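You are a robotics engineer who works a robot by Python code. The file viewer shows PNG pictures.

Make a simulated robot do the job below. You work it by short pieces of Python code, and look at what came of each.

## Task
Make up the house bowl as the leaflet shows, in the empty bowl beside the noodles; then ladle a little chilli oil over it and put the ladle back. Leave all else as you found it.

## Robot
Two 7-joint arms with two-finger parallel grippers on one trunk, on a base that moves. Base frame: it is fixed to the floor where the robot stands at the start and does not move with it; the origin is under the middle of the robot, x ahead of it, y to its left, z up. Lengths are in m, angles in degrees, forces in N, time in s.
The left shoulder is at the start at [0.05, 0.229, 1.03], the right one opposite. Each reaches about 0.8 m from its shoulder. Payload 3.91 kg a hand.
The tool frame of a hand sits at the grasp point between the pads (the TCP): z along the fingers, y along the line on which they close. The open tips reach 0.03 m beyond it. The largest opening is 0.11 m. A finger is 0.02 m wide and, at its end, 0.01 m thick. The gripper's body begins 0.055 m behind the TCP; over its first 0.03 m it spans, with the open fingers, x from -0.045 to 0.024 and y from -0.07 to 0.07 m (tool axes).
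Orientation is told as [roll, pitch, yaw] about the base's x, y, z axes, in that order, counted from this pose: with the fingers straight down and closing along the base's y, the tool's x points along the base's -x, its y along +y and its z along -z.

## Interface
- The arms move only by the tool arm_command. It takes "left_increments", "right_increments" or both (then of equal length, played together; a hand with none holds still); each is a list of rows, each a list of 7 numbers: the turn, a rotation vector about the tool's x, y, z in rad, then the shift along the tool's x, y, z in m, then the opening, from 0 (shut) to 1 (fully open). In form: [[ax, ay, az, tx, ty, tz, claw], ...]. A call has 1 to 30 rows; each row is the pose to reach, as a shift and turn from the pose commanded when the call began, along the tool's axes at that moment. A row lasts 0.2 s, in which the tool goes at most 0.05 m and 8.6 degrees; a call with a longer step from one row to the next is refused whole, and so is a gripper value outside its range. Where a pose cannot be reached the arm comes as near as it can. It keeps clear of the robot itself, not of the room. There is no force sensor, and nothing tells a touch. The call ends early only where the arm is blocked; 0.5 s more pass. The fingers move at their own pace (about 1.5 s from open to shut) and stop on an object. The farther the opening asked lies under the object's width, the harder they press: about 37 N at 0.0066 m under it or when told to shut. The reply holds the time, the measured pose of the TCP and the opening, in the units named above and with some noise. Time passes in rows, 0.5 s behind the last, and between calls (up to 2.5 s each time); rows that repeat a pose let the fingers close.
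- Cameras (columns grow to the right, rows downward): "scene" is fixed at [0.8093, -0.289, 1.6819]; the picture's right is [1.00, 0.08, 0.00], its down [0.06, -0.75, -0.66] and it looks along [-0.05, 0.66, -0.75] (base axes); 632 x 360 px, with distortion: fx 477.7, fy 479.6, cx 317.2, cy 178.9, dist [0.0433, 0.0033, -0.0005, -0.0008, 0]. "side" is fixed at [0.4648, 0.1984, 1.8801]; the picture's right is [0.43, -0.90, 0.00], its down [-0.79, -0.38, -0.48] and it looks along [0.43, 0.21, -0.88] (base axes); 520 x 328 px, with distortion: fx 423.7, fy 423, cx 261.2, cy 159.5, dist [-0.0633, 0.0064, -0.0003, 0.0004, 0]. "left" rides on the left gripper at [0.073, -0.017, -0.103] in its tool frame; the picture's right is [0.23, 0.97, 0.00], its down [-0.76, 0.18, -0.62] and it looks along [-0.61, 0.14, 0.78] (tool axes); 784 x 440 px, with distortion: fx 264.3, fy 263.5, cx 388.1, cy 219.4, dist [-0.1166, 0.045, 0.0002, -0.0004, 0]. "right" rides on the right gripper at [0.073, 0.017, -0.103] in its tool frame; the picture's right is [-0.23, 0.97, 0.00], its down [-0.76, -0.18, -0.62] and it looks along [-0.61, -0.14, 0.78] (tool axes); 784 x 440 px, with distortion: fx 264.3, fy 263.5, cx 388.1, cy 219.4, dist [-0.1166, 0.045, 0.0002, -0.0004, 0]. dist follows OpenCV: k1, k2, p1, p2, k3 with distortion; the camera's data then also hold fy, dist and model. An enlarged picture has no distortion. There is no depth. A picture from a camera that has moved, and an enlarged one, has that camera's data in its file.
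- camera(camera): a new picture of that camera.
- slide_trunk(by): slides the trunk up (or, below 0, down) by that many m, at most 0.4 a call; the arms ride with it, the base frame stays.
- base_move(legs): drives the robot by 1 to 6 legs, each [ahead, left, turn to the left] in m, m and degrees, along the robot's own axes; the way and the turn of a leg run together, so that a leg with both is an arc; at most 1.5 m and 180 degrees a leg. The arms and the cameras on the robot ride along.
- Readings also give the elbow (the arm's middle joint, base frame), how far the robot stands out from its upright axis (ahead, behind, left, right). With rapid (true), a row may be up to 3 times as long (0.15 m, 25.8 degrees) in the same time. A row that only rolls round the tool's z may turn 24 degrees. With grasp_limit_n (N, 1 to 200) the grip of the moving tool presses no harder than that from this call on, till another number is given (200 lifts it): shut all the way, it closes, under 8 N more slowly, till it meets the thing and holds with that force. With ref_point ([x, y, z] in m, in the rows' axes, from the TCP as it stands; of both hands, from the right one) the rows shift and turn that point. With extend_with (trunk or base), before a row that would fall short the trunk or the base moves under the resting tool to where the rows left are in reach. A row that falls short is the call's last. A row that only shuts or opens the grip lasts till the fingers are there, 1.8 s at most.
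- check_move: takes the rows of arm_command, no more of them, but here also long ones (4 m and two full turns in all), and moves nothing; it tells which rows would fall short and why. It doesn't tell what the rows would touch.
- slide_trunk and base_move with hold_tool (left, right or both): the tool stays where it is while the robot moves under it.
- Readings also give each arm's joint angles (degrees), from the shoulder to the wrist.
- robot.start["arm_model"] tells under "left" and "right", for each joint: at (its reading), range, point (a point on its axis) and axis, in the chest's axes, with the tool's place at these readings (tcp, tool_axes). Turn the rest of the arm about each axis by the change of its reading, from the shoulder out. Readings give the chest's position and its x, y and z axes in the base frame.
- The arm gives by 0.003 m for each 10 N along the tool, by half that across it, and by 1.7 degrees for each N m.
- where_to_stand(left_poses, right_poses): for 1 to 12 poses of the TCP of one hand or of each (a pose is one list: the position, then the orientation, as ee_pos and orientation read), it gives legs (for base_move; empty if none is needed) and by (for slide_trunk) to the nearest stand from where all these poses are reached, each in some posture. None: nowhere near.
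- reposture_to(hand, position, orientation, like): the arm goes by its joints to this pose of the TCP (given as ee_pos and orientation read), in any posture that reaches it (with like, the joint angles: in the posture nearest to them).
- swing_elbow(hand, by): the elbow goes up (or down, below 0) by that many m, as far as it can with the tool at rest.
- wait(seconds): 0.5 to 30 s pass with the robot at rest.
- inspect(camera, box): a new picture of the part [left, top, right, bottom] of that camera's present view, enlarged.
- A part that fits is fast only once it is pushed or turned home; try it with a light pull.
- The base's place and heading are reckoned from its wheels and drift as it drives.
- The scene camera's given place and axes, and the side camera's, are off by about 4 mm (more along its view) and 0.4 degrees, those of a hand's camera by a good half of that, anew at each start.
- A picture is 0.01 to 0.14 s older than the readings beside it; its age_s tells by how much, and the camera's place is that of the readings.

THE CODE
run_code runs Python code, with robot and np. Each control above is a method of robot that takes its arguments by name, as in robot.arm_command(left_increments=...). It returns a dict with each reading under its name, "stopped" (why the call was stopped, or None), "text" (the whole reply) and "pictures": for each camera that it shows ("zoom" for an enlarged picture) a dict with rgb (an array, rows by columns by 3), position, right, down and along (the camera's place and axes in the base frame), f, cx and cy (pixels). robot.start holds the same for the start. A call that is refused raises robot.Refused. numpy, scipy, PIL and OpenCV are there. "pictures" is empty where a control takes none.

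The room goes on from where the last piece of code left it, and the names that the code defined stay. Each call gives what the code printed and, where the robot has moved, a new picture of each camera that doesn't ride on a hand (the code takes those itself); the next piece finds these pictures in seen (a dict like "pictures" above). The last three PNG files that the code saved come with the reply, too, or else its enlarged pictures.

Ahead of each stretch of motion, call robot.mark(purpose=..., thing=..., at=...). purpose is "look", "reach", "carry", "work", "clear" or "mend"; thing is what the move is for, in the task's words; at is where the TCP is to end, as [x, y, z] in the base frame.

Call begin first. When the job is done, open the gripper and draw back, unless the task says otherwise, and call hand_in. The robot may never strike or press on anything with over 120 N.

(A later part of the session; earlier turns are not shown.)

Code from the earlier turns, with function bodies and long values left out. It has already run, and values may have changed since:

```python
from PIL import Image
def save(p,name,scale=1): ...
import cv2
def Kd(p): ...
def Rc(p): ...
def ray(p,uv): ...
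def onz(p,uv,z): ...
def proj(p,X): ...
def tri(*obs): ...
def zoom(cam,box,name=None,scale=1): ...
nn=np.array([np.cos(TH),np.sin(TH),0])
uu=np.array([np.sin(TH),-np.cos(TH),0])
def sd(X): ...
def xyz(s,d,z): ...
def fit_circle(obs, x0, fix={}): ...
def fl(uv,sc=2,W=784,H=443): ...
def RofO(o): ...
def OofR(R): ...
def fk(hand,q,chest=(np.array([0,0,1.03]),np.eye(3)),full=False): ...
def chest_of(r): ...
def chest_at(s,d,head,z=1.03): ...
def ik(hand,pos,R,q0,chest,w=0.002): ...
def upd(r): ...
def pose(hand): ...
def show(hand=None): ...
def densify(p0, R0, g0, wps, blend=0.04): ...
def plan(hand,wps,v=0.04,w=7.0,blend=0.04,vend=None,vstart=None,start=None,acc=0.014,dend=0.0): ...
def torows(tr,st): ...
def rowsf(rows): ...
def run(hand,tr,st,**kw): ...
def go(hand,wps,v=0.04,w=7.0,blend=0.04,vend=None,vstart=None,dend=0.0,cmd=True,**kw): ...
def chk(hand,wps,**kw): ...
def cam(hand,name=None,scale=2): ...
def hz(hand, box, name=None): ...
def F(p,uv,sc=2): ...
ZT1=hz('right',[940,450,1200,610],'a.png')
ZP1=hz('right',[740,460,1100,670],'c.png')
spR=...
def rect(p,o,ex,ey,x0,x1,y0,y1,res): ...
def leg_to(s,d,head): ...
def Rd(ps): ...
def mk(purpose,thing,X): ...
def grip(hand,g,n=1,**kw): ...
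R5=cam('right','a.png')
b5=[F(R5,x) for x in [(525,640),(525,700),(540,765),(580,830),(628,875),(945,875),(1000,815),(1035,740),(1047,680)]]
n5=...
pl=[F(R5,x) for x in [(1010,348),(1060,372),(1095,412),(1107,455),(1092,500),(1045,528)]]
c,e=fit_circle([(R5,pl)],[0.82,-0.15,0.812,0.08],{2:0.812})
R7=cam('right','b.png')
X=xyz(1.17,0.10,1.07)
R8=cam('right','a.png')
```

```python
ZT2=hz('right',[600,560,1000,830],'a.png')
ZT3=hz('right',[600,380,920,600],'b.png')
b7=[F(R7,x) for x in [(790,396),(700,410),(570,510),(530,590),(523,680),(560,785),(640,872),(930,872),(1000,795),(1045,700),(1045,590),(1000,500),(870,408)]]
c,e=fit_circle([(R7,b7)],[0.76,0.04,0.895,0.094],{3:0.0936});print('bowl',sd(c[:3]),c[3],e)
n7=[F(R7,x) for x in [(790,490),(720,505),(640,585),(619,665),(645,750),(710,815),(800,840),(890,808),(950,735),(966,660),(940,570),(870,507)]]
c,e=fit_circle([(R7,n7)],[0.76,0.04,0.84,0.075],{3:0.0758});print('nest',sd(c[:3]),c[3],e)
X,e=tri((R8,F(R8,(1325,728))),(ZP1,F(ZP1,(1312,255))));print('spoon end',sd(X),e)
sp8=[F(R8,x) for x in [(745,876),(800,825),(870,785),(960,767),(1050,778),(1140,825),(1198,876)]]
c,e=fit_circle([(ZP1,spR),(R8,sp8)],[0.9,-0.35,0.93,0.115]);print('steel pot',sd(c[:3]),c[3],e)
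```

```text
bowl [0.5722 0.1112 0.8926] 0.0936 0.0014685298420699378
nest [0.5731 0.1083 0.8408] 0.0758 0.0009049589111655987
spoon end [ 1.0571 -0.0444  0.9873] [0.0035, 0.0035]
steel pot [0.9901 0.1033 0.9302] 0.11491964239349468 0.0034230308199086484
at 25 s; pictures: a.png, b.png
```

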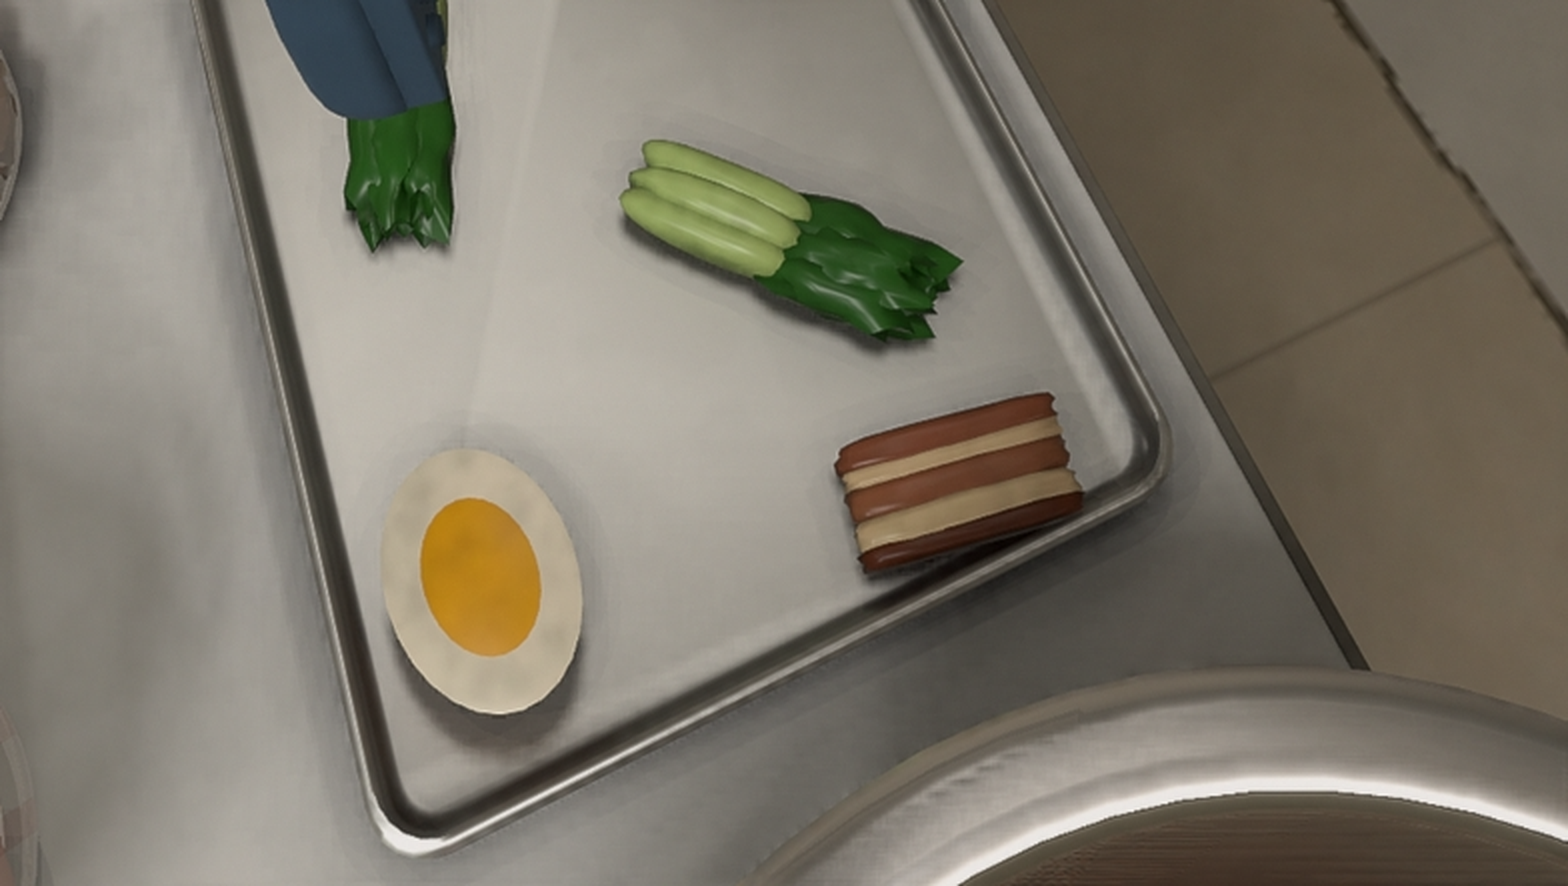

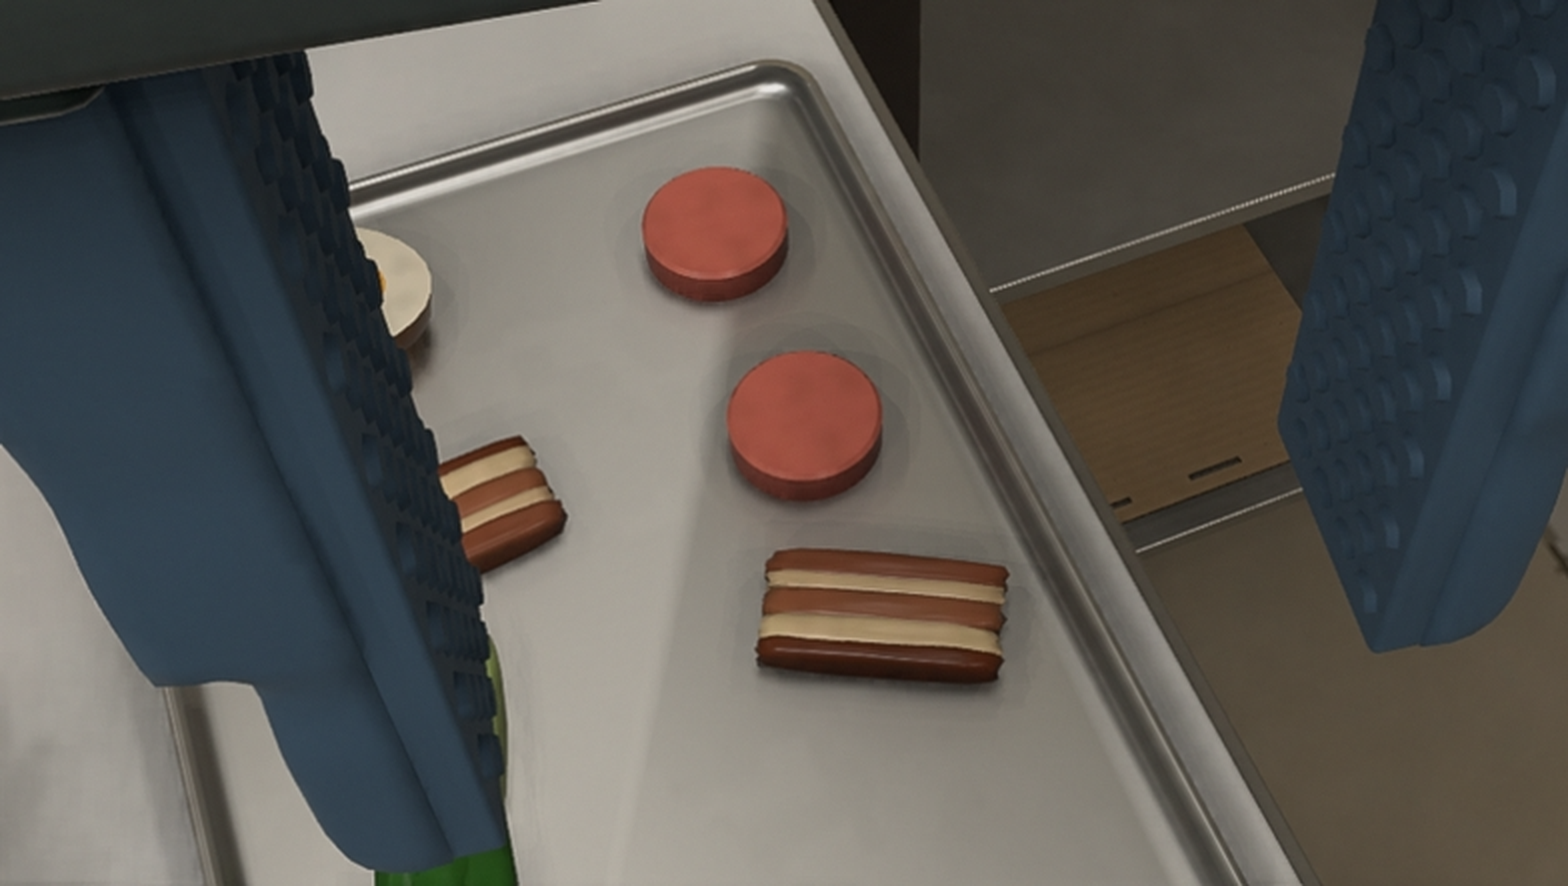

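```python
from PIL import ImageDraw
def top(ps,s0,s1,d0,d1,z,name,res=0.00025,step=0.02,marks=()):
    out=None
    for p in ps:
        o=xyz(0,0,z)
        xs=np.arange(s0,s1,res);ys=np.arange(d1,d0,-res);Xg,Yg=np.meshgrid(xs,ys)
        Pp=(o+Xg[...,None]*uu+Yg[...,None]*nn).reshape(-1,3)
        K,dd=Kd(p);c=(Pp-np.array(p['position']))@Rc(p).T
        x=c[:,0]/c[:,2];y=c[:,1]/c[:,2];r2=x*x+y*y;k=1+dd[0]*r2+dd[1]*r2*r2
        u=(K[0,0]*(x*k+2*dd[2]*x*y+dd[3]*(r2+2*x*x))+K[0,2]).reshape(Xg.shape).astype(np.float32);v=(K[1,1]*(y*k+dd[2]*(r2+2*y*y)+2*dd[3]*x*y)+K[1,2]).reshape(Xg.shape).astype(np.float32)
        im=cv2.remap(p['rgb'],u,v,cv2.INTER_CUBIC);H,W=p['rgb'].shape[:2]
        ok=(u>=0)&(u<W-1)&(v>=0)&(v<H-1)&(c[:,2].reshape(Xg.shape)>0)
        if out is None: out=im*ok[...,None]
        else: out[ok]=im[ok]
    I=Image.fromarray(out.astype(np.uint8));D=ImageDraw.Draw(I)
    for s_ in np.arange(np.ceil(s0/step)*step,s1,step):
        D.text(((s_-s0)/res-10,2),'%.2f'%s_,fill=(255,0,255))
        for d_ in np.arange(np.ceil(d0/step)*step,d1,step):
            x,y=(s_-s0)/res,(d1-d_)/res;D.line([x-3,y,x+3,y],fill=(0,0,255));D.line([x,y-3,x,y+3],fill=(0,0,255))
    for d_ in np.arange(np.ceil(d0/step)*step,d1,step): D.text((2,(d1-d_)/res-5),'%.2f'%d_,fill=(255,0,255))
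    for m in marks:
        pts=[((a-s0)/res,(d1-b)/res) for a,b in m];D.line(pts+pts[:1],fill=(255,0,0),width=1)
    I.save(name)
top([R8,ZT3,ZT2],1.08,1.46,-0.02,0.22,0.82,'a.png')
for nm,a,b in [('g1 stalk/leaf',(ZT2,(798,235)),(ZT1,(545,535))),('g1 end',(ZT2,(632,178)),(ZT1,(530,458))),('p1',(ZT2,(1075,480)),(ZT1,(488,715))),('p1',(ZT2,(857,538)),(ZT1,(365,606))),('p2',(ZT3,(760,627)),(ZT1,(737,424))),('saus',(ZT3,(715,222)),(ZT1,(1025,337))),('saus',(ZT3,(804,415)),(ZT1,(908,405)))]:
    X,e=tri((a[0],F(*a)),(b[0],F(*b)));print(nm,sd(X),e)
for nm,uvs in dict(cupA=[(440,452),(520,510),(500,590),(430,650),(340,670),(275,620),(290,540),(350,475)],cupB=[(410,672),(490,700),(530,780),(515,870),(160,868),(240,770),(330,700)],cupC=[(290,385),(252,440),(270,478),(330,483),(400,455)]).items():
    for z in (0.9,0.92,0.94):
        c,e=fit_circle([(R8,[F(R8,x) for x in uvs])],[1.1,-0.5,z,0.06],{2:z});print(nm,sd(c[:3]),round(c[3],4),round(e,4))
```

```text
g1 stalk/leaf [1.2016 0.0766 0.8176] [0.0008, 0.0008]
g1 end [1.2298 0.105  0.8147] [0.0019, 0.0019]
p1 [1.1366 0.0427 0.8113] [0.0018, 0.0018]
p1 [1.1447 0.0885 0.8131] [0.0019, 0.0019]
p2 [1.2875 0.0815 0.8143] [0.0016, 0.0016]
saus [1.3817 0.0568 0.8182] [0.0012, 0.0012]
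saus [1.3276 0.0569 0.8171] [0.0012, 0.0012]
cupA [1.315  0.2894 0.9   ] 0.0724 0.0053
cupA [1.2993 0.2779 0.92  ] 0.0671 0.0049
cupA [1.2836 0.2664 0.94  ] 0.0618 0.0045
cupB [1.1663 0.304  0.9   ] 0.0712 0.0011
cupB [1.1616 0.2914 0.92  ] 0.066 0.001
cupB [1.1568 0.2788 0.94  ] 0.0607 0.0009
cupC [-544.0457  700.3313    0.9   ] 887.4126 0.0284
cupC [-527.5792  679.1866    0.92  ] 860.611 0.0264
cupC [-510.4757  657.184     0.94  ] 832.7411 0.0243
at 25 s; pictures: a.png
```

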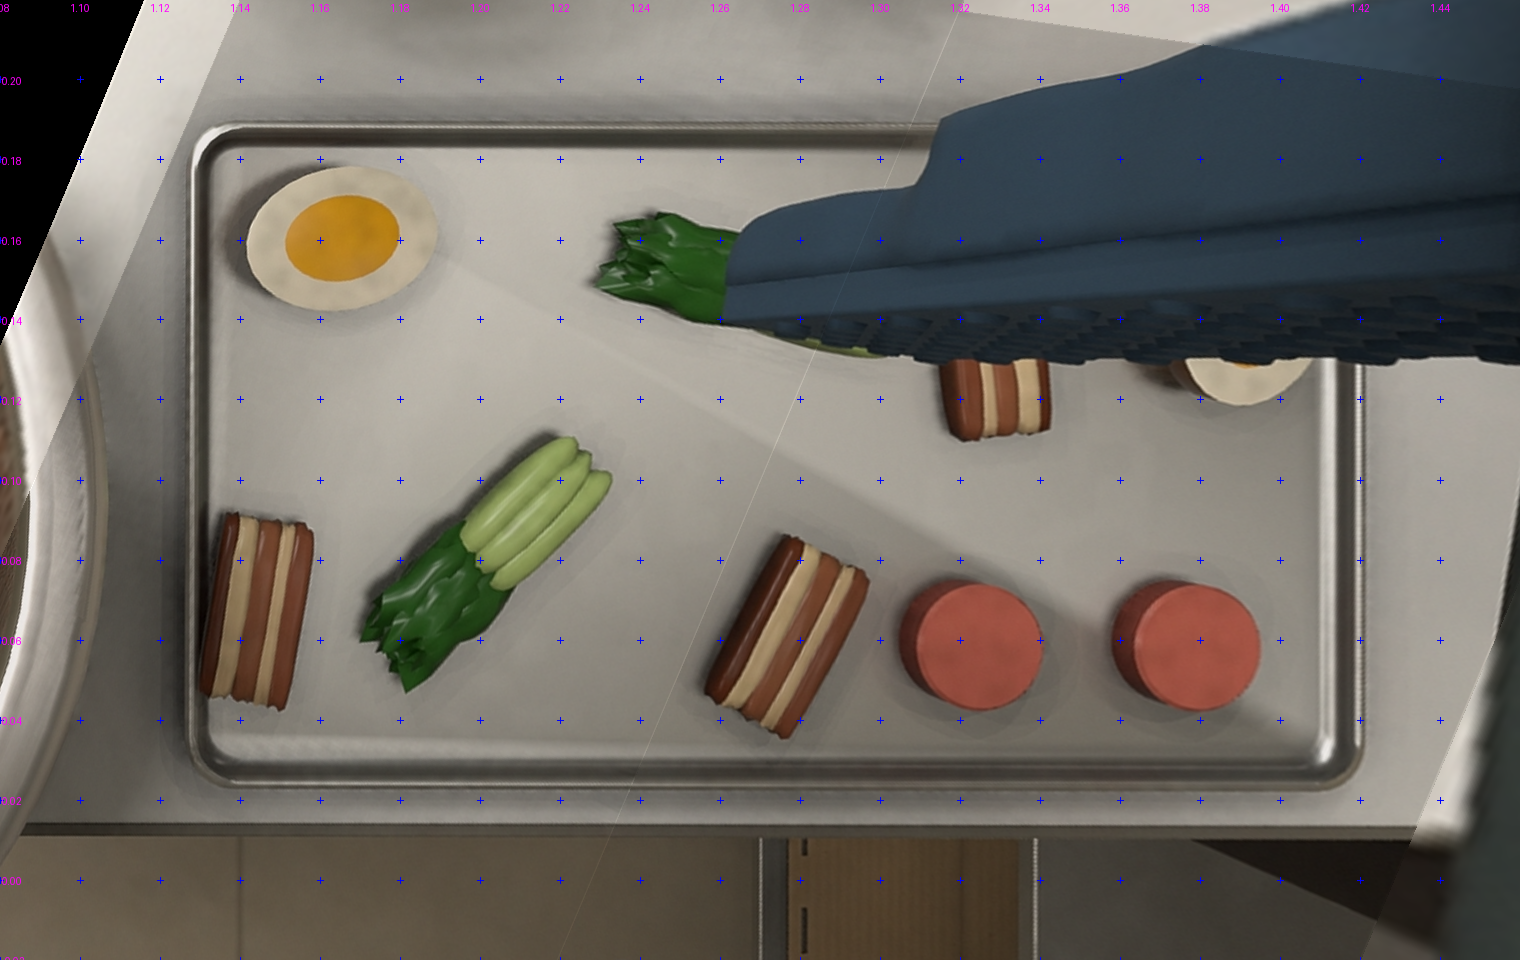

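```python
X=xyz(1.206,0.083,0.95);mk('reach','greens',X)
wp=[(xyz(1.20,0.088,1.02),Rd(-175),0.46),(xyz(1.206,0.083,0.985),Rd(-215),0.44),(X,Rd(-224),0.42)]
chk('right',wp)
go('right',wp,w=8,v=0.04);show('right')
R9=cam('right','a.png')
ZT4=hz('right',[560,480,1060,860],'b.png')
```

```text
20 every row is in reach
right sd [1.2056 0.0827 0.9491] xyz [0.9288, -0.5669, 0.9491] o [-0.1, -0.5, 153.3] open 0.0463 q [78.0, 99.5, -87.3, 107.8, -90.6, 80.8, 61.5] elbow [ 1.2767 -0.2065  1.1879]
t 29.4 base [ 0.7441 -0.3056] 26.5 chest z 1.1806
at 29 s; pictures: scene, side, a.png, b.png
```

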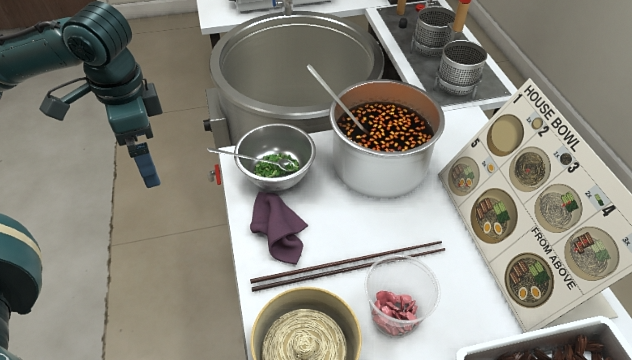

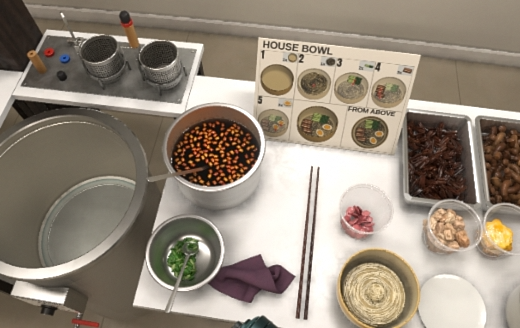

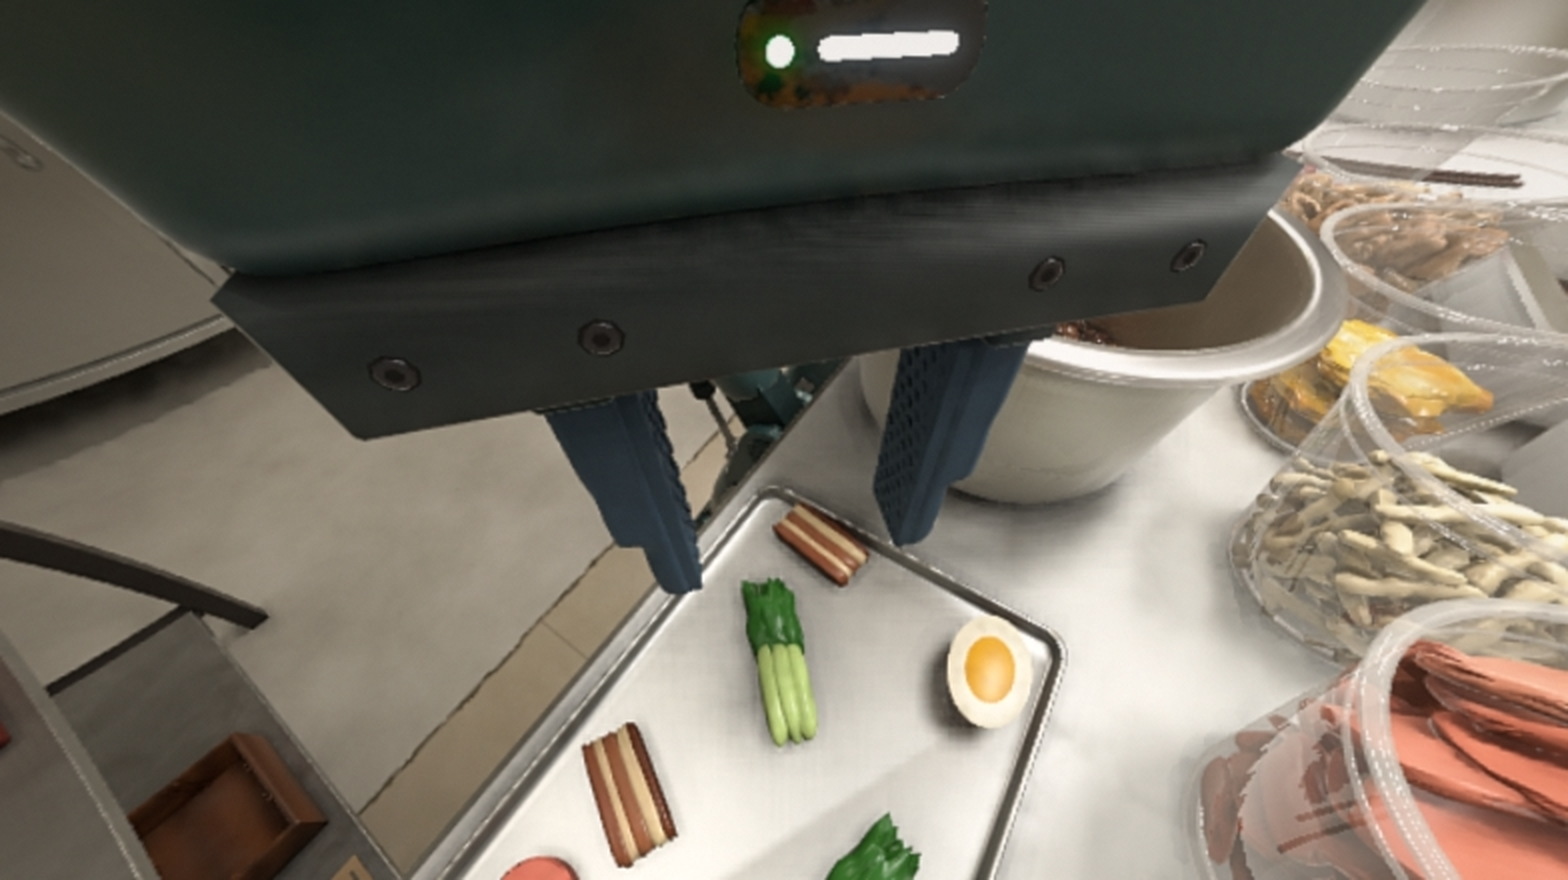

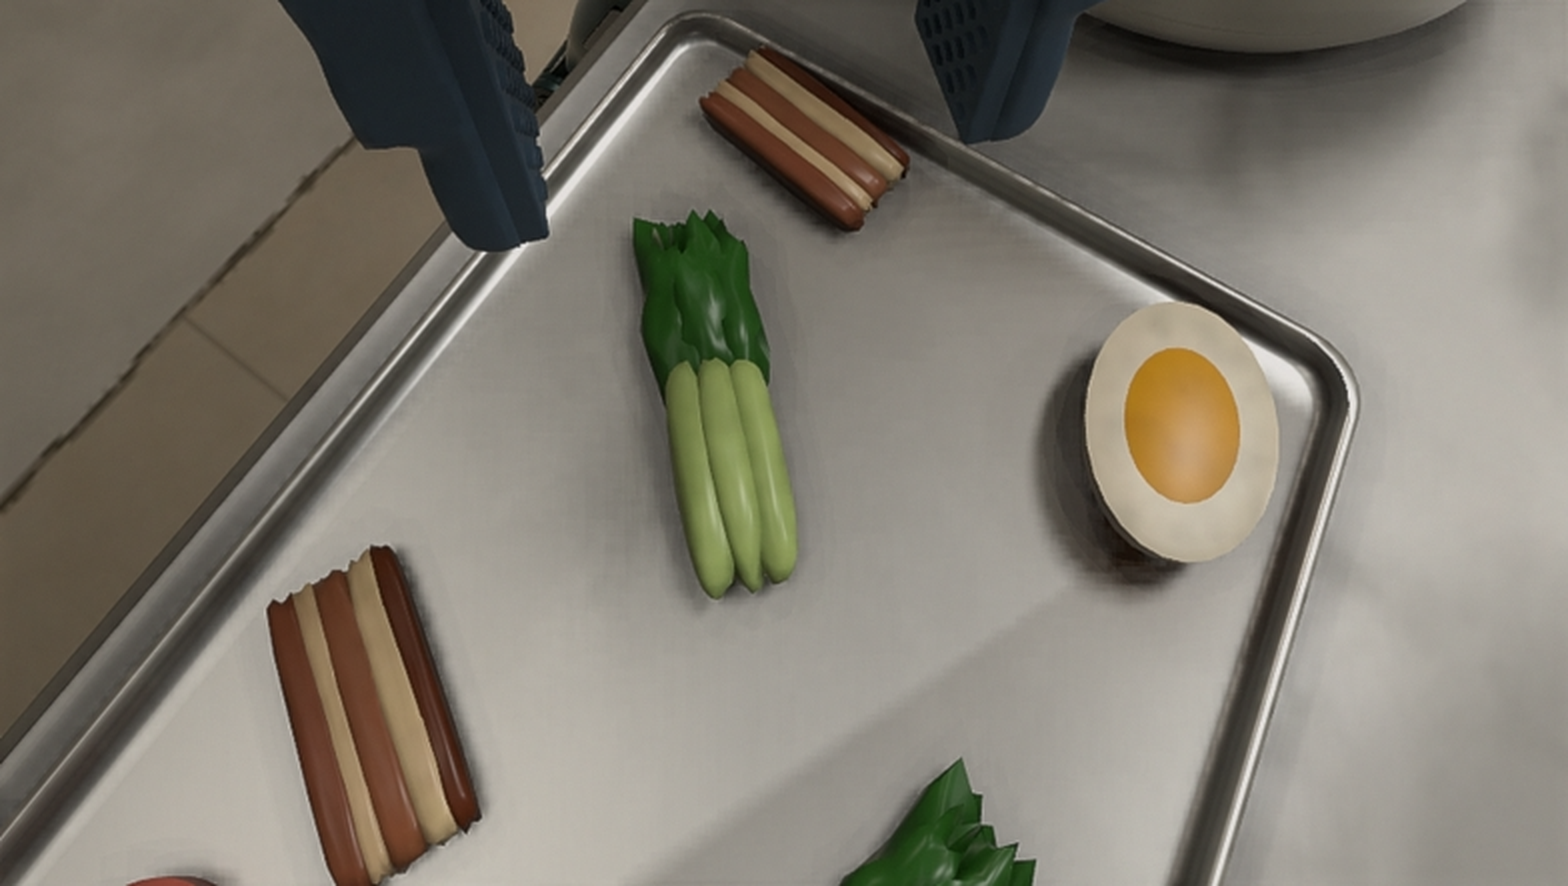

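```python
for nm,a,b in [('g1 stalk/leaf',(ZT2,(799,235)),(ZT4,(715,360))),('g1 end',(ZT2,(630,178)),(ZT4,(753,590))),('g1 leaf tip',(ZT2,(962,261)),(ZT4,(634,218))),('p1 fat',(ZT2,(1076,482)),(ZT4,(750,58))),('p1 fat',(ZT2,(857,538)),(ZT4,(897,175))),('p2',(ZT3,(760,627)),(ZT4,(440,840))),('p2',(ZT3,(1000,642)),(ZT4,(360,560))),('egg',(ZT2,(480,577)),(ZT4,(1182,425))),('g2 tip',(ZT2,(447,248)),(ZT4,(962,759))),('tray corner',(ZT2,(398,848)),(ZT4,(1352,375))),('tray corner',(ZT2,(1166,478)),(ZT4,(685,13)))]:
    X,e=tri((a[0],F(*a)),(b[0],F(*b)));print(nm,sd(X),e)
sp9=[F(R9,x) for x in [(1030,372),(1100,384),(1180,389),(1260,378),(1325,345),(1347,295),(1325,250),(1280,208)]]
c,e=fit_circle([(R8,sp8),(R9,sp9)],[0.9,-0.35,0.93,0.115]);print('steel pot',sd(c[:3]),c[3],e)
pb9=[F(R9,x) for x in [(862,400),(870,425),(955,488),(1030,503),(1100,490)]]
top([R9,ZT4],1.08,1.40,-0.02,0.22,0.818,'a.png')
# gripper body outline from the left gripper in the scene camera
ZGb=zoom('scene',[30,20,200,200],'b.png',2)
print(pose('left'))
```

```text
g1 stalk/leaf [1.2065 0.0753 0.7972] [0.0015, 0.0015]
g1 end [1.2376 0.1055 0.7885] [0.0008, 0.0008]
g1 leaf tip [1.1877 0.0404 0.7916] [0.0004, 0.0004]
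p1 fat [1.1364 0.0407 0.7949] [0.0008, 0.0008]
p1 fat [1.1454 0.0887 0.7952] [0.0009, 0.0009]
p2 [1.3011 0.0789 0.7849] [0.0004, 0.0004]
p2 [1.2764 0.0359 0.7895] [0.0006, 0.0006]
egg [1.1679 0.1636 0.8057] [0.0019, 0.0019]
g2 tip [1.2395 0.152  0.7878] [0.0015, 0.0015]
tray corner [1.1333 0.1925 0.7947] [0.0026, 0.0026]
tray corner [1.1304 0.0181 0.7884] [0.0016, 0.0016]
steel pot [0.9762 0.1067 0.9185] 0.1276396042136894 0.0036525076340403195
(array([0.5068, 0.2159, 1.158 ]), array([[-0.8949, -0.4462,  0.0008],
       [-0.4462,  0.8949, -0.0016],
       [ 0.    , -0.0017, -1.    ]]))
at 29 s; pictures: a.png, b.png
```

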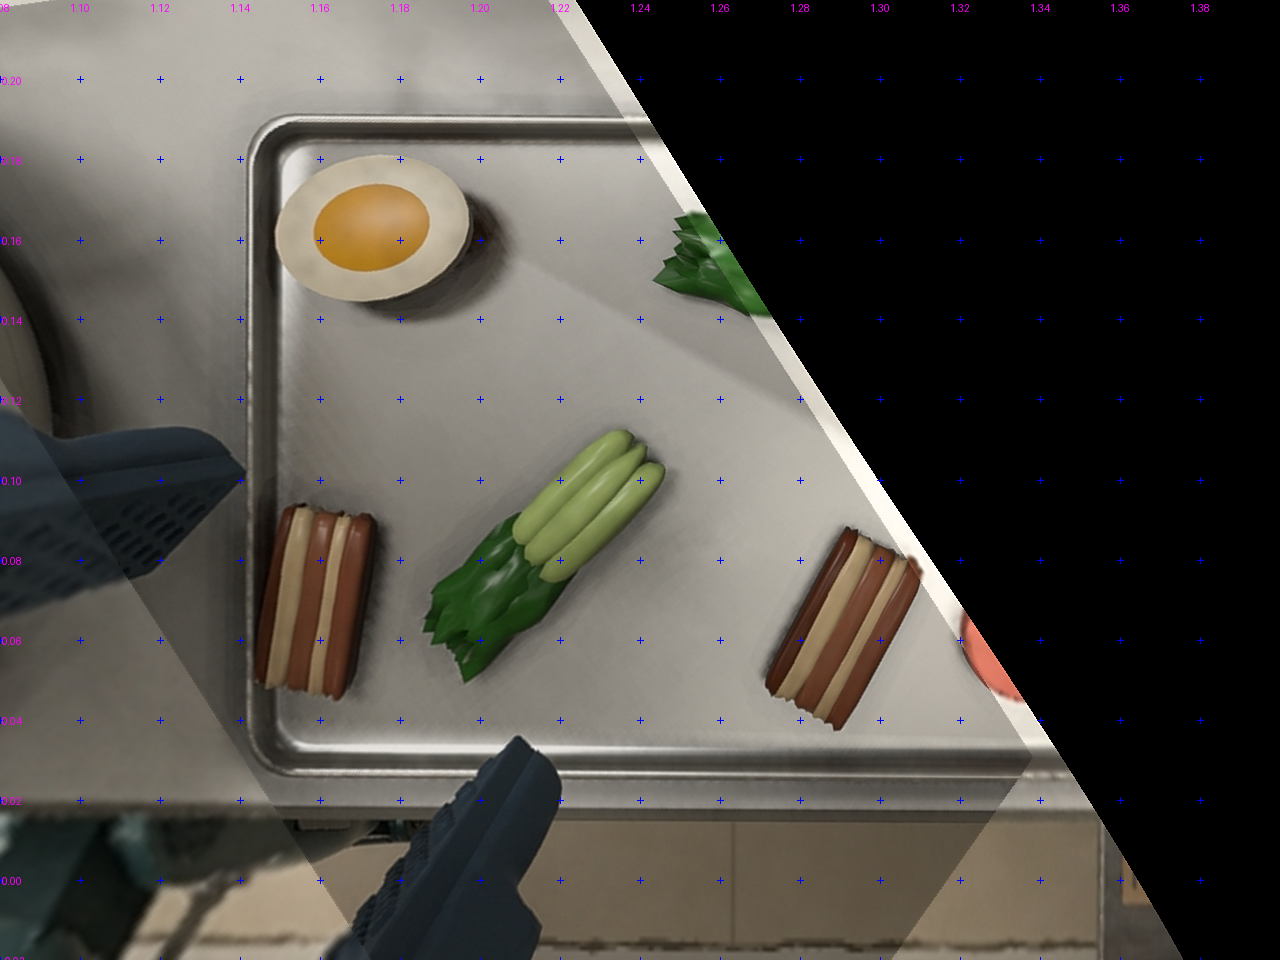

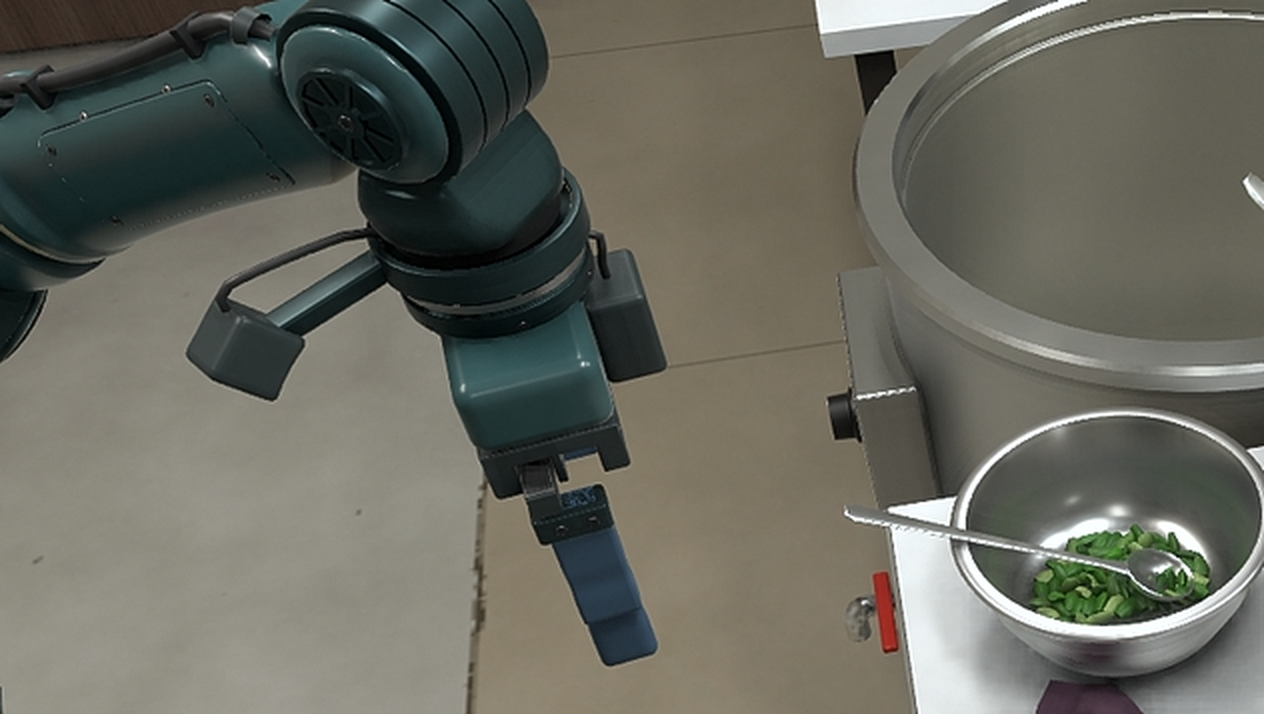

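```python
ZA=hz('right',[0,480,700,880],'a.png')
Image.fromarray(R8['rgb'][::-1,::-1]).crop((380,130,700,400)).resize((1280,1080),Image.LANCZOS).save('b.png')
ZFi=hz('right',[540,340,1040,620],'c.png')
```

```text
at 29 s; pictures: a.png, b.png, c.png
```

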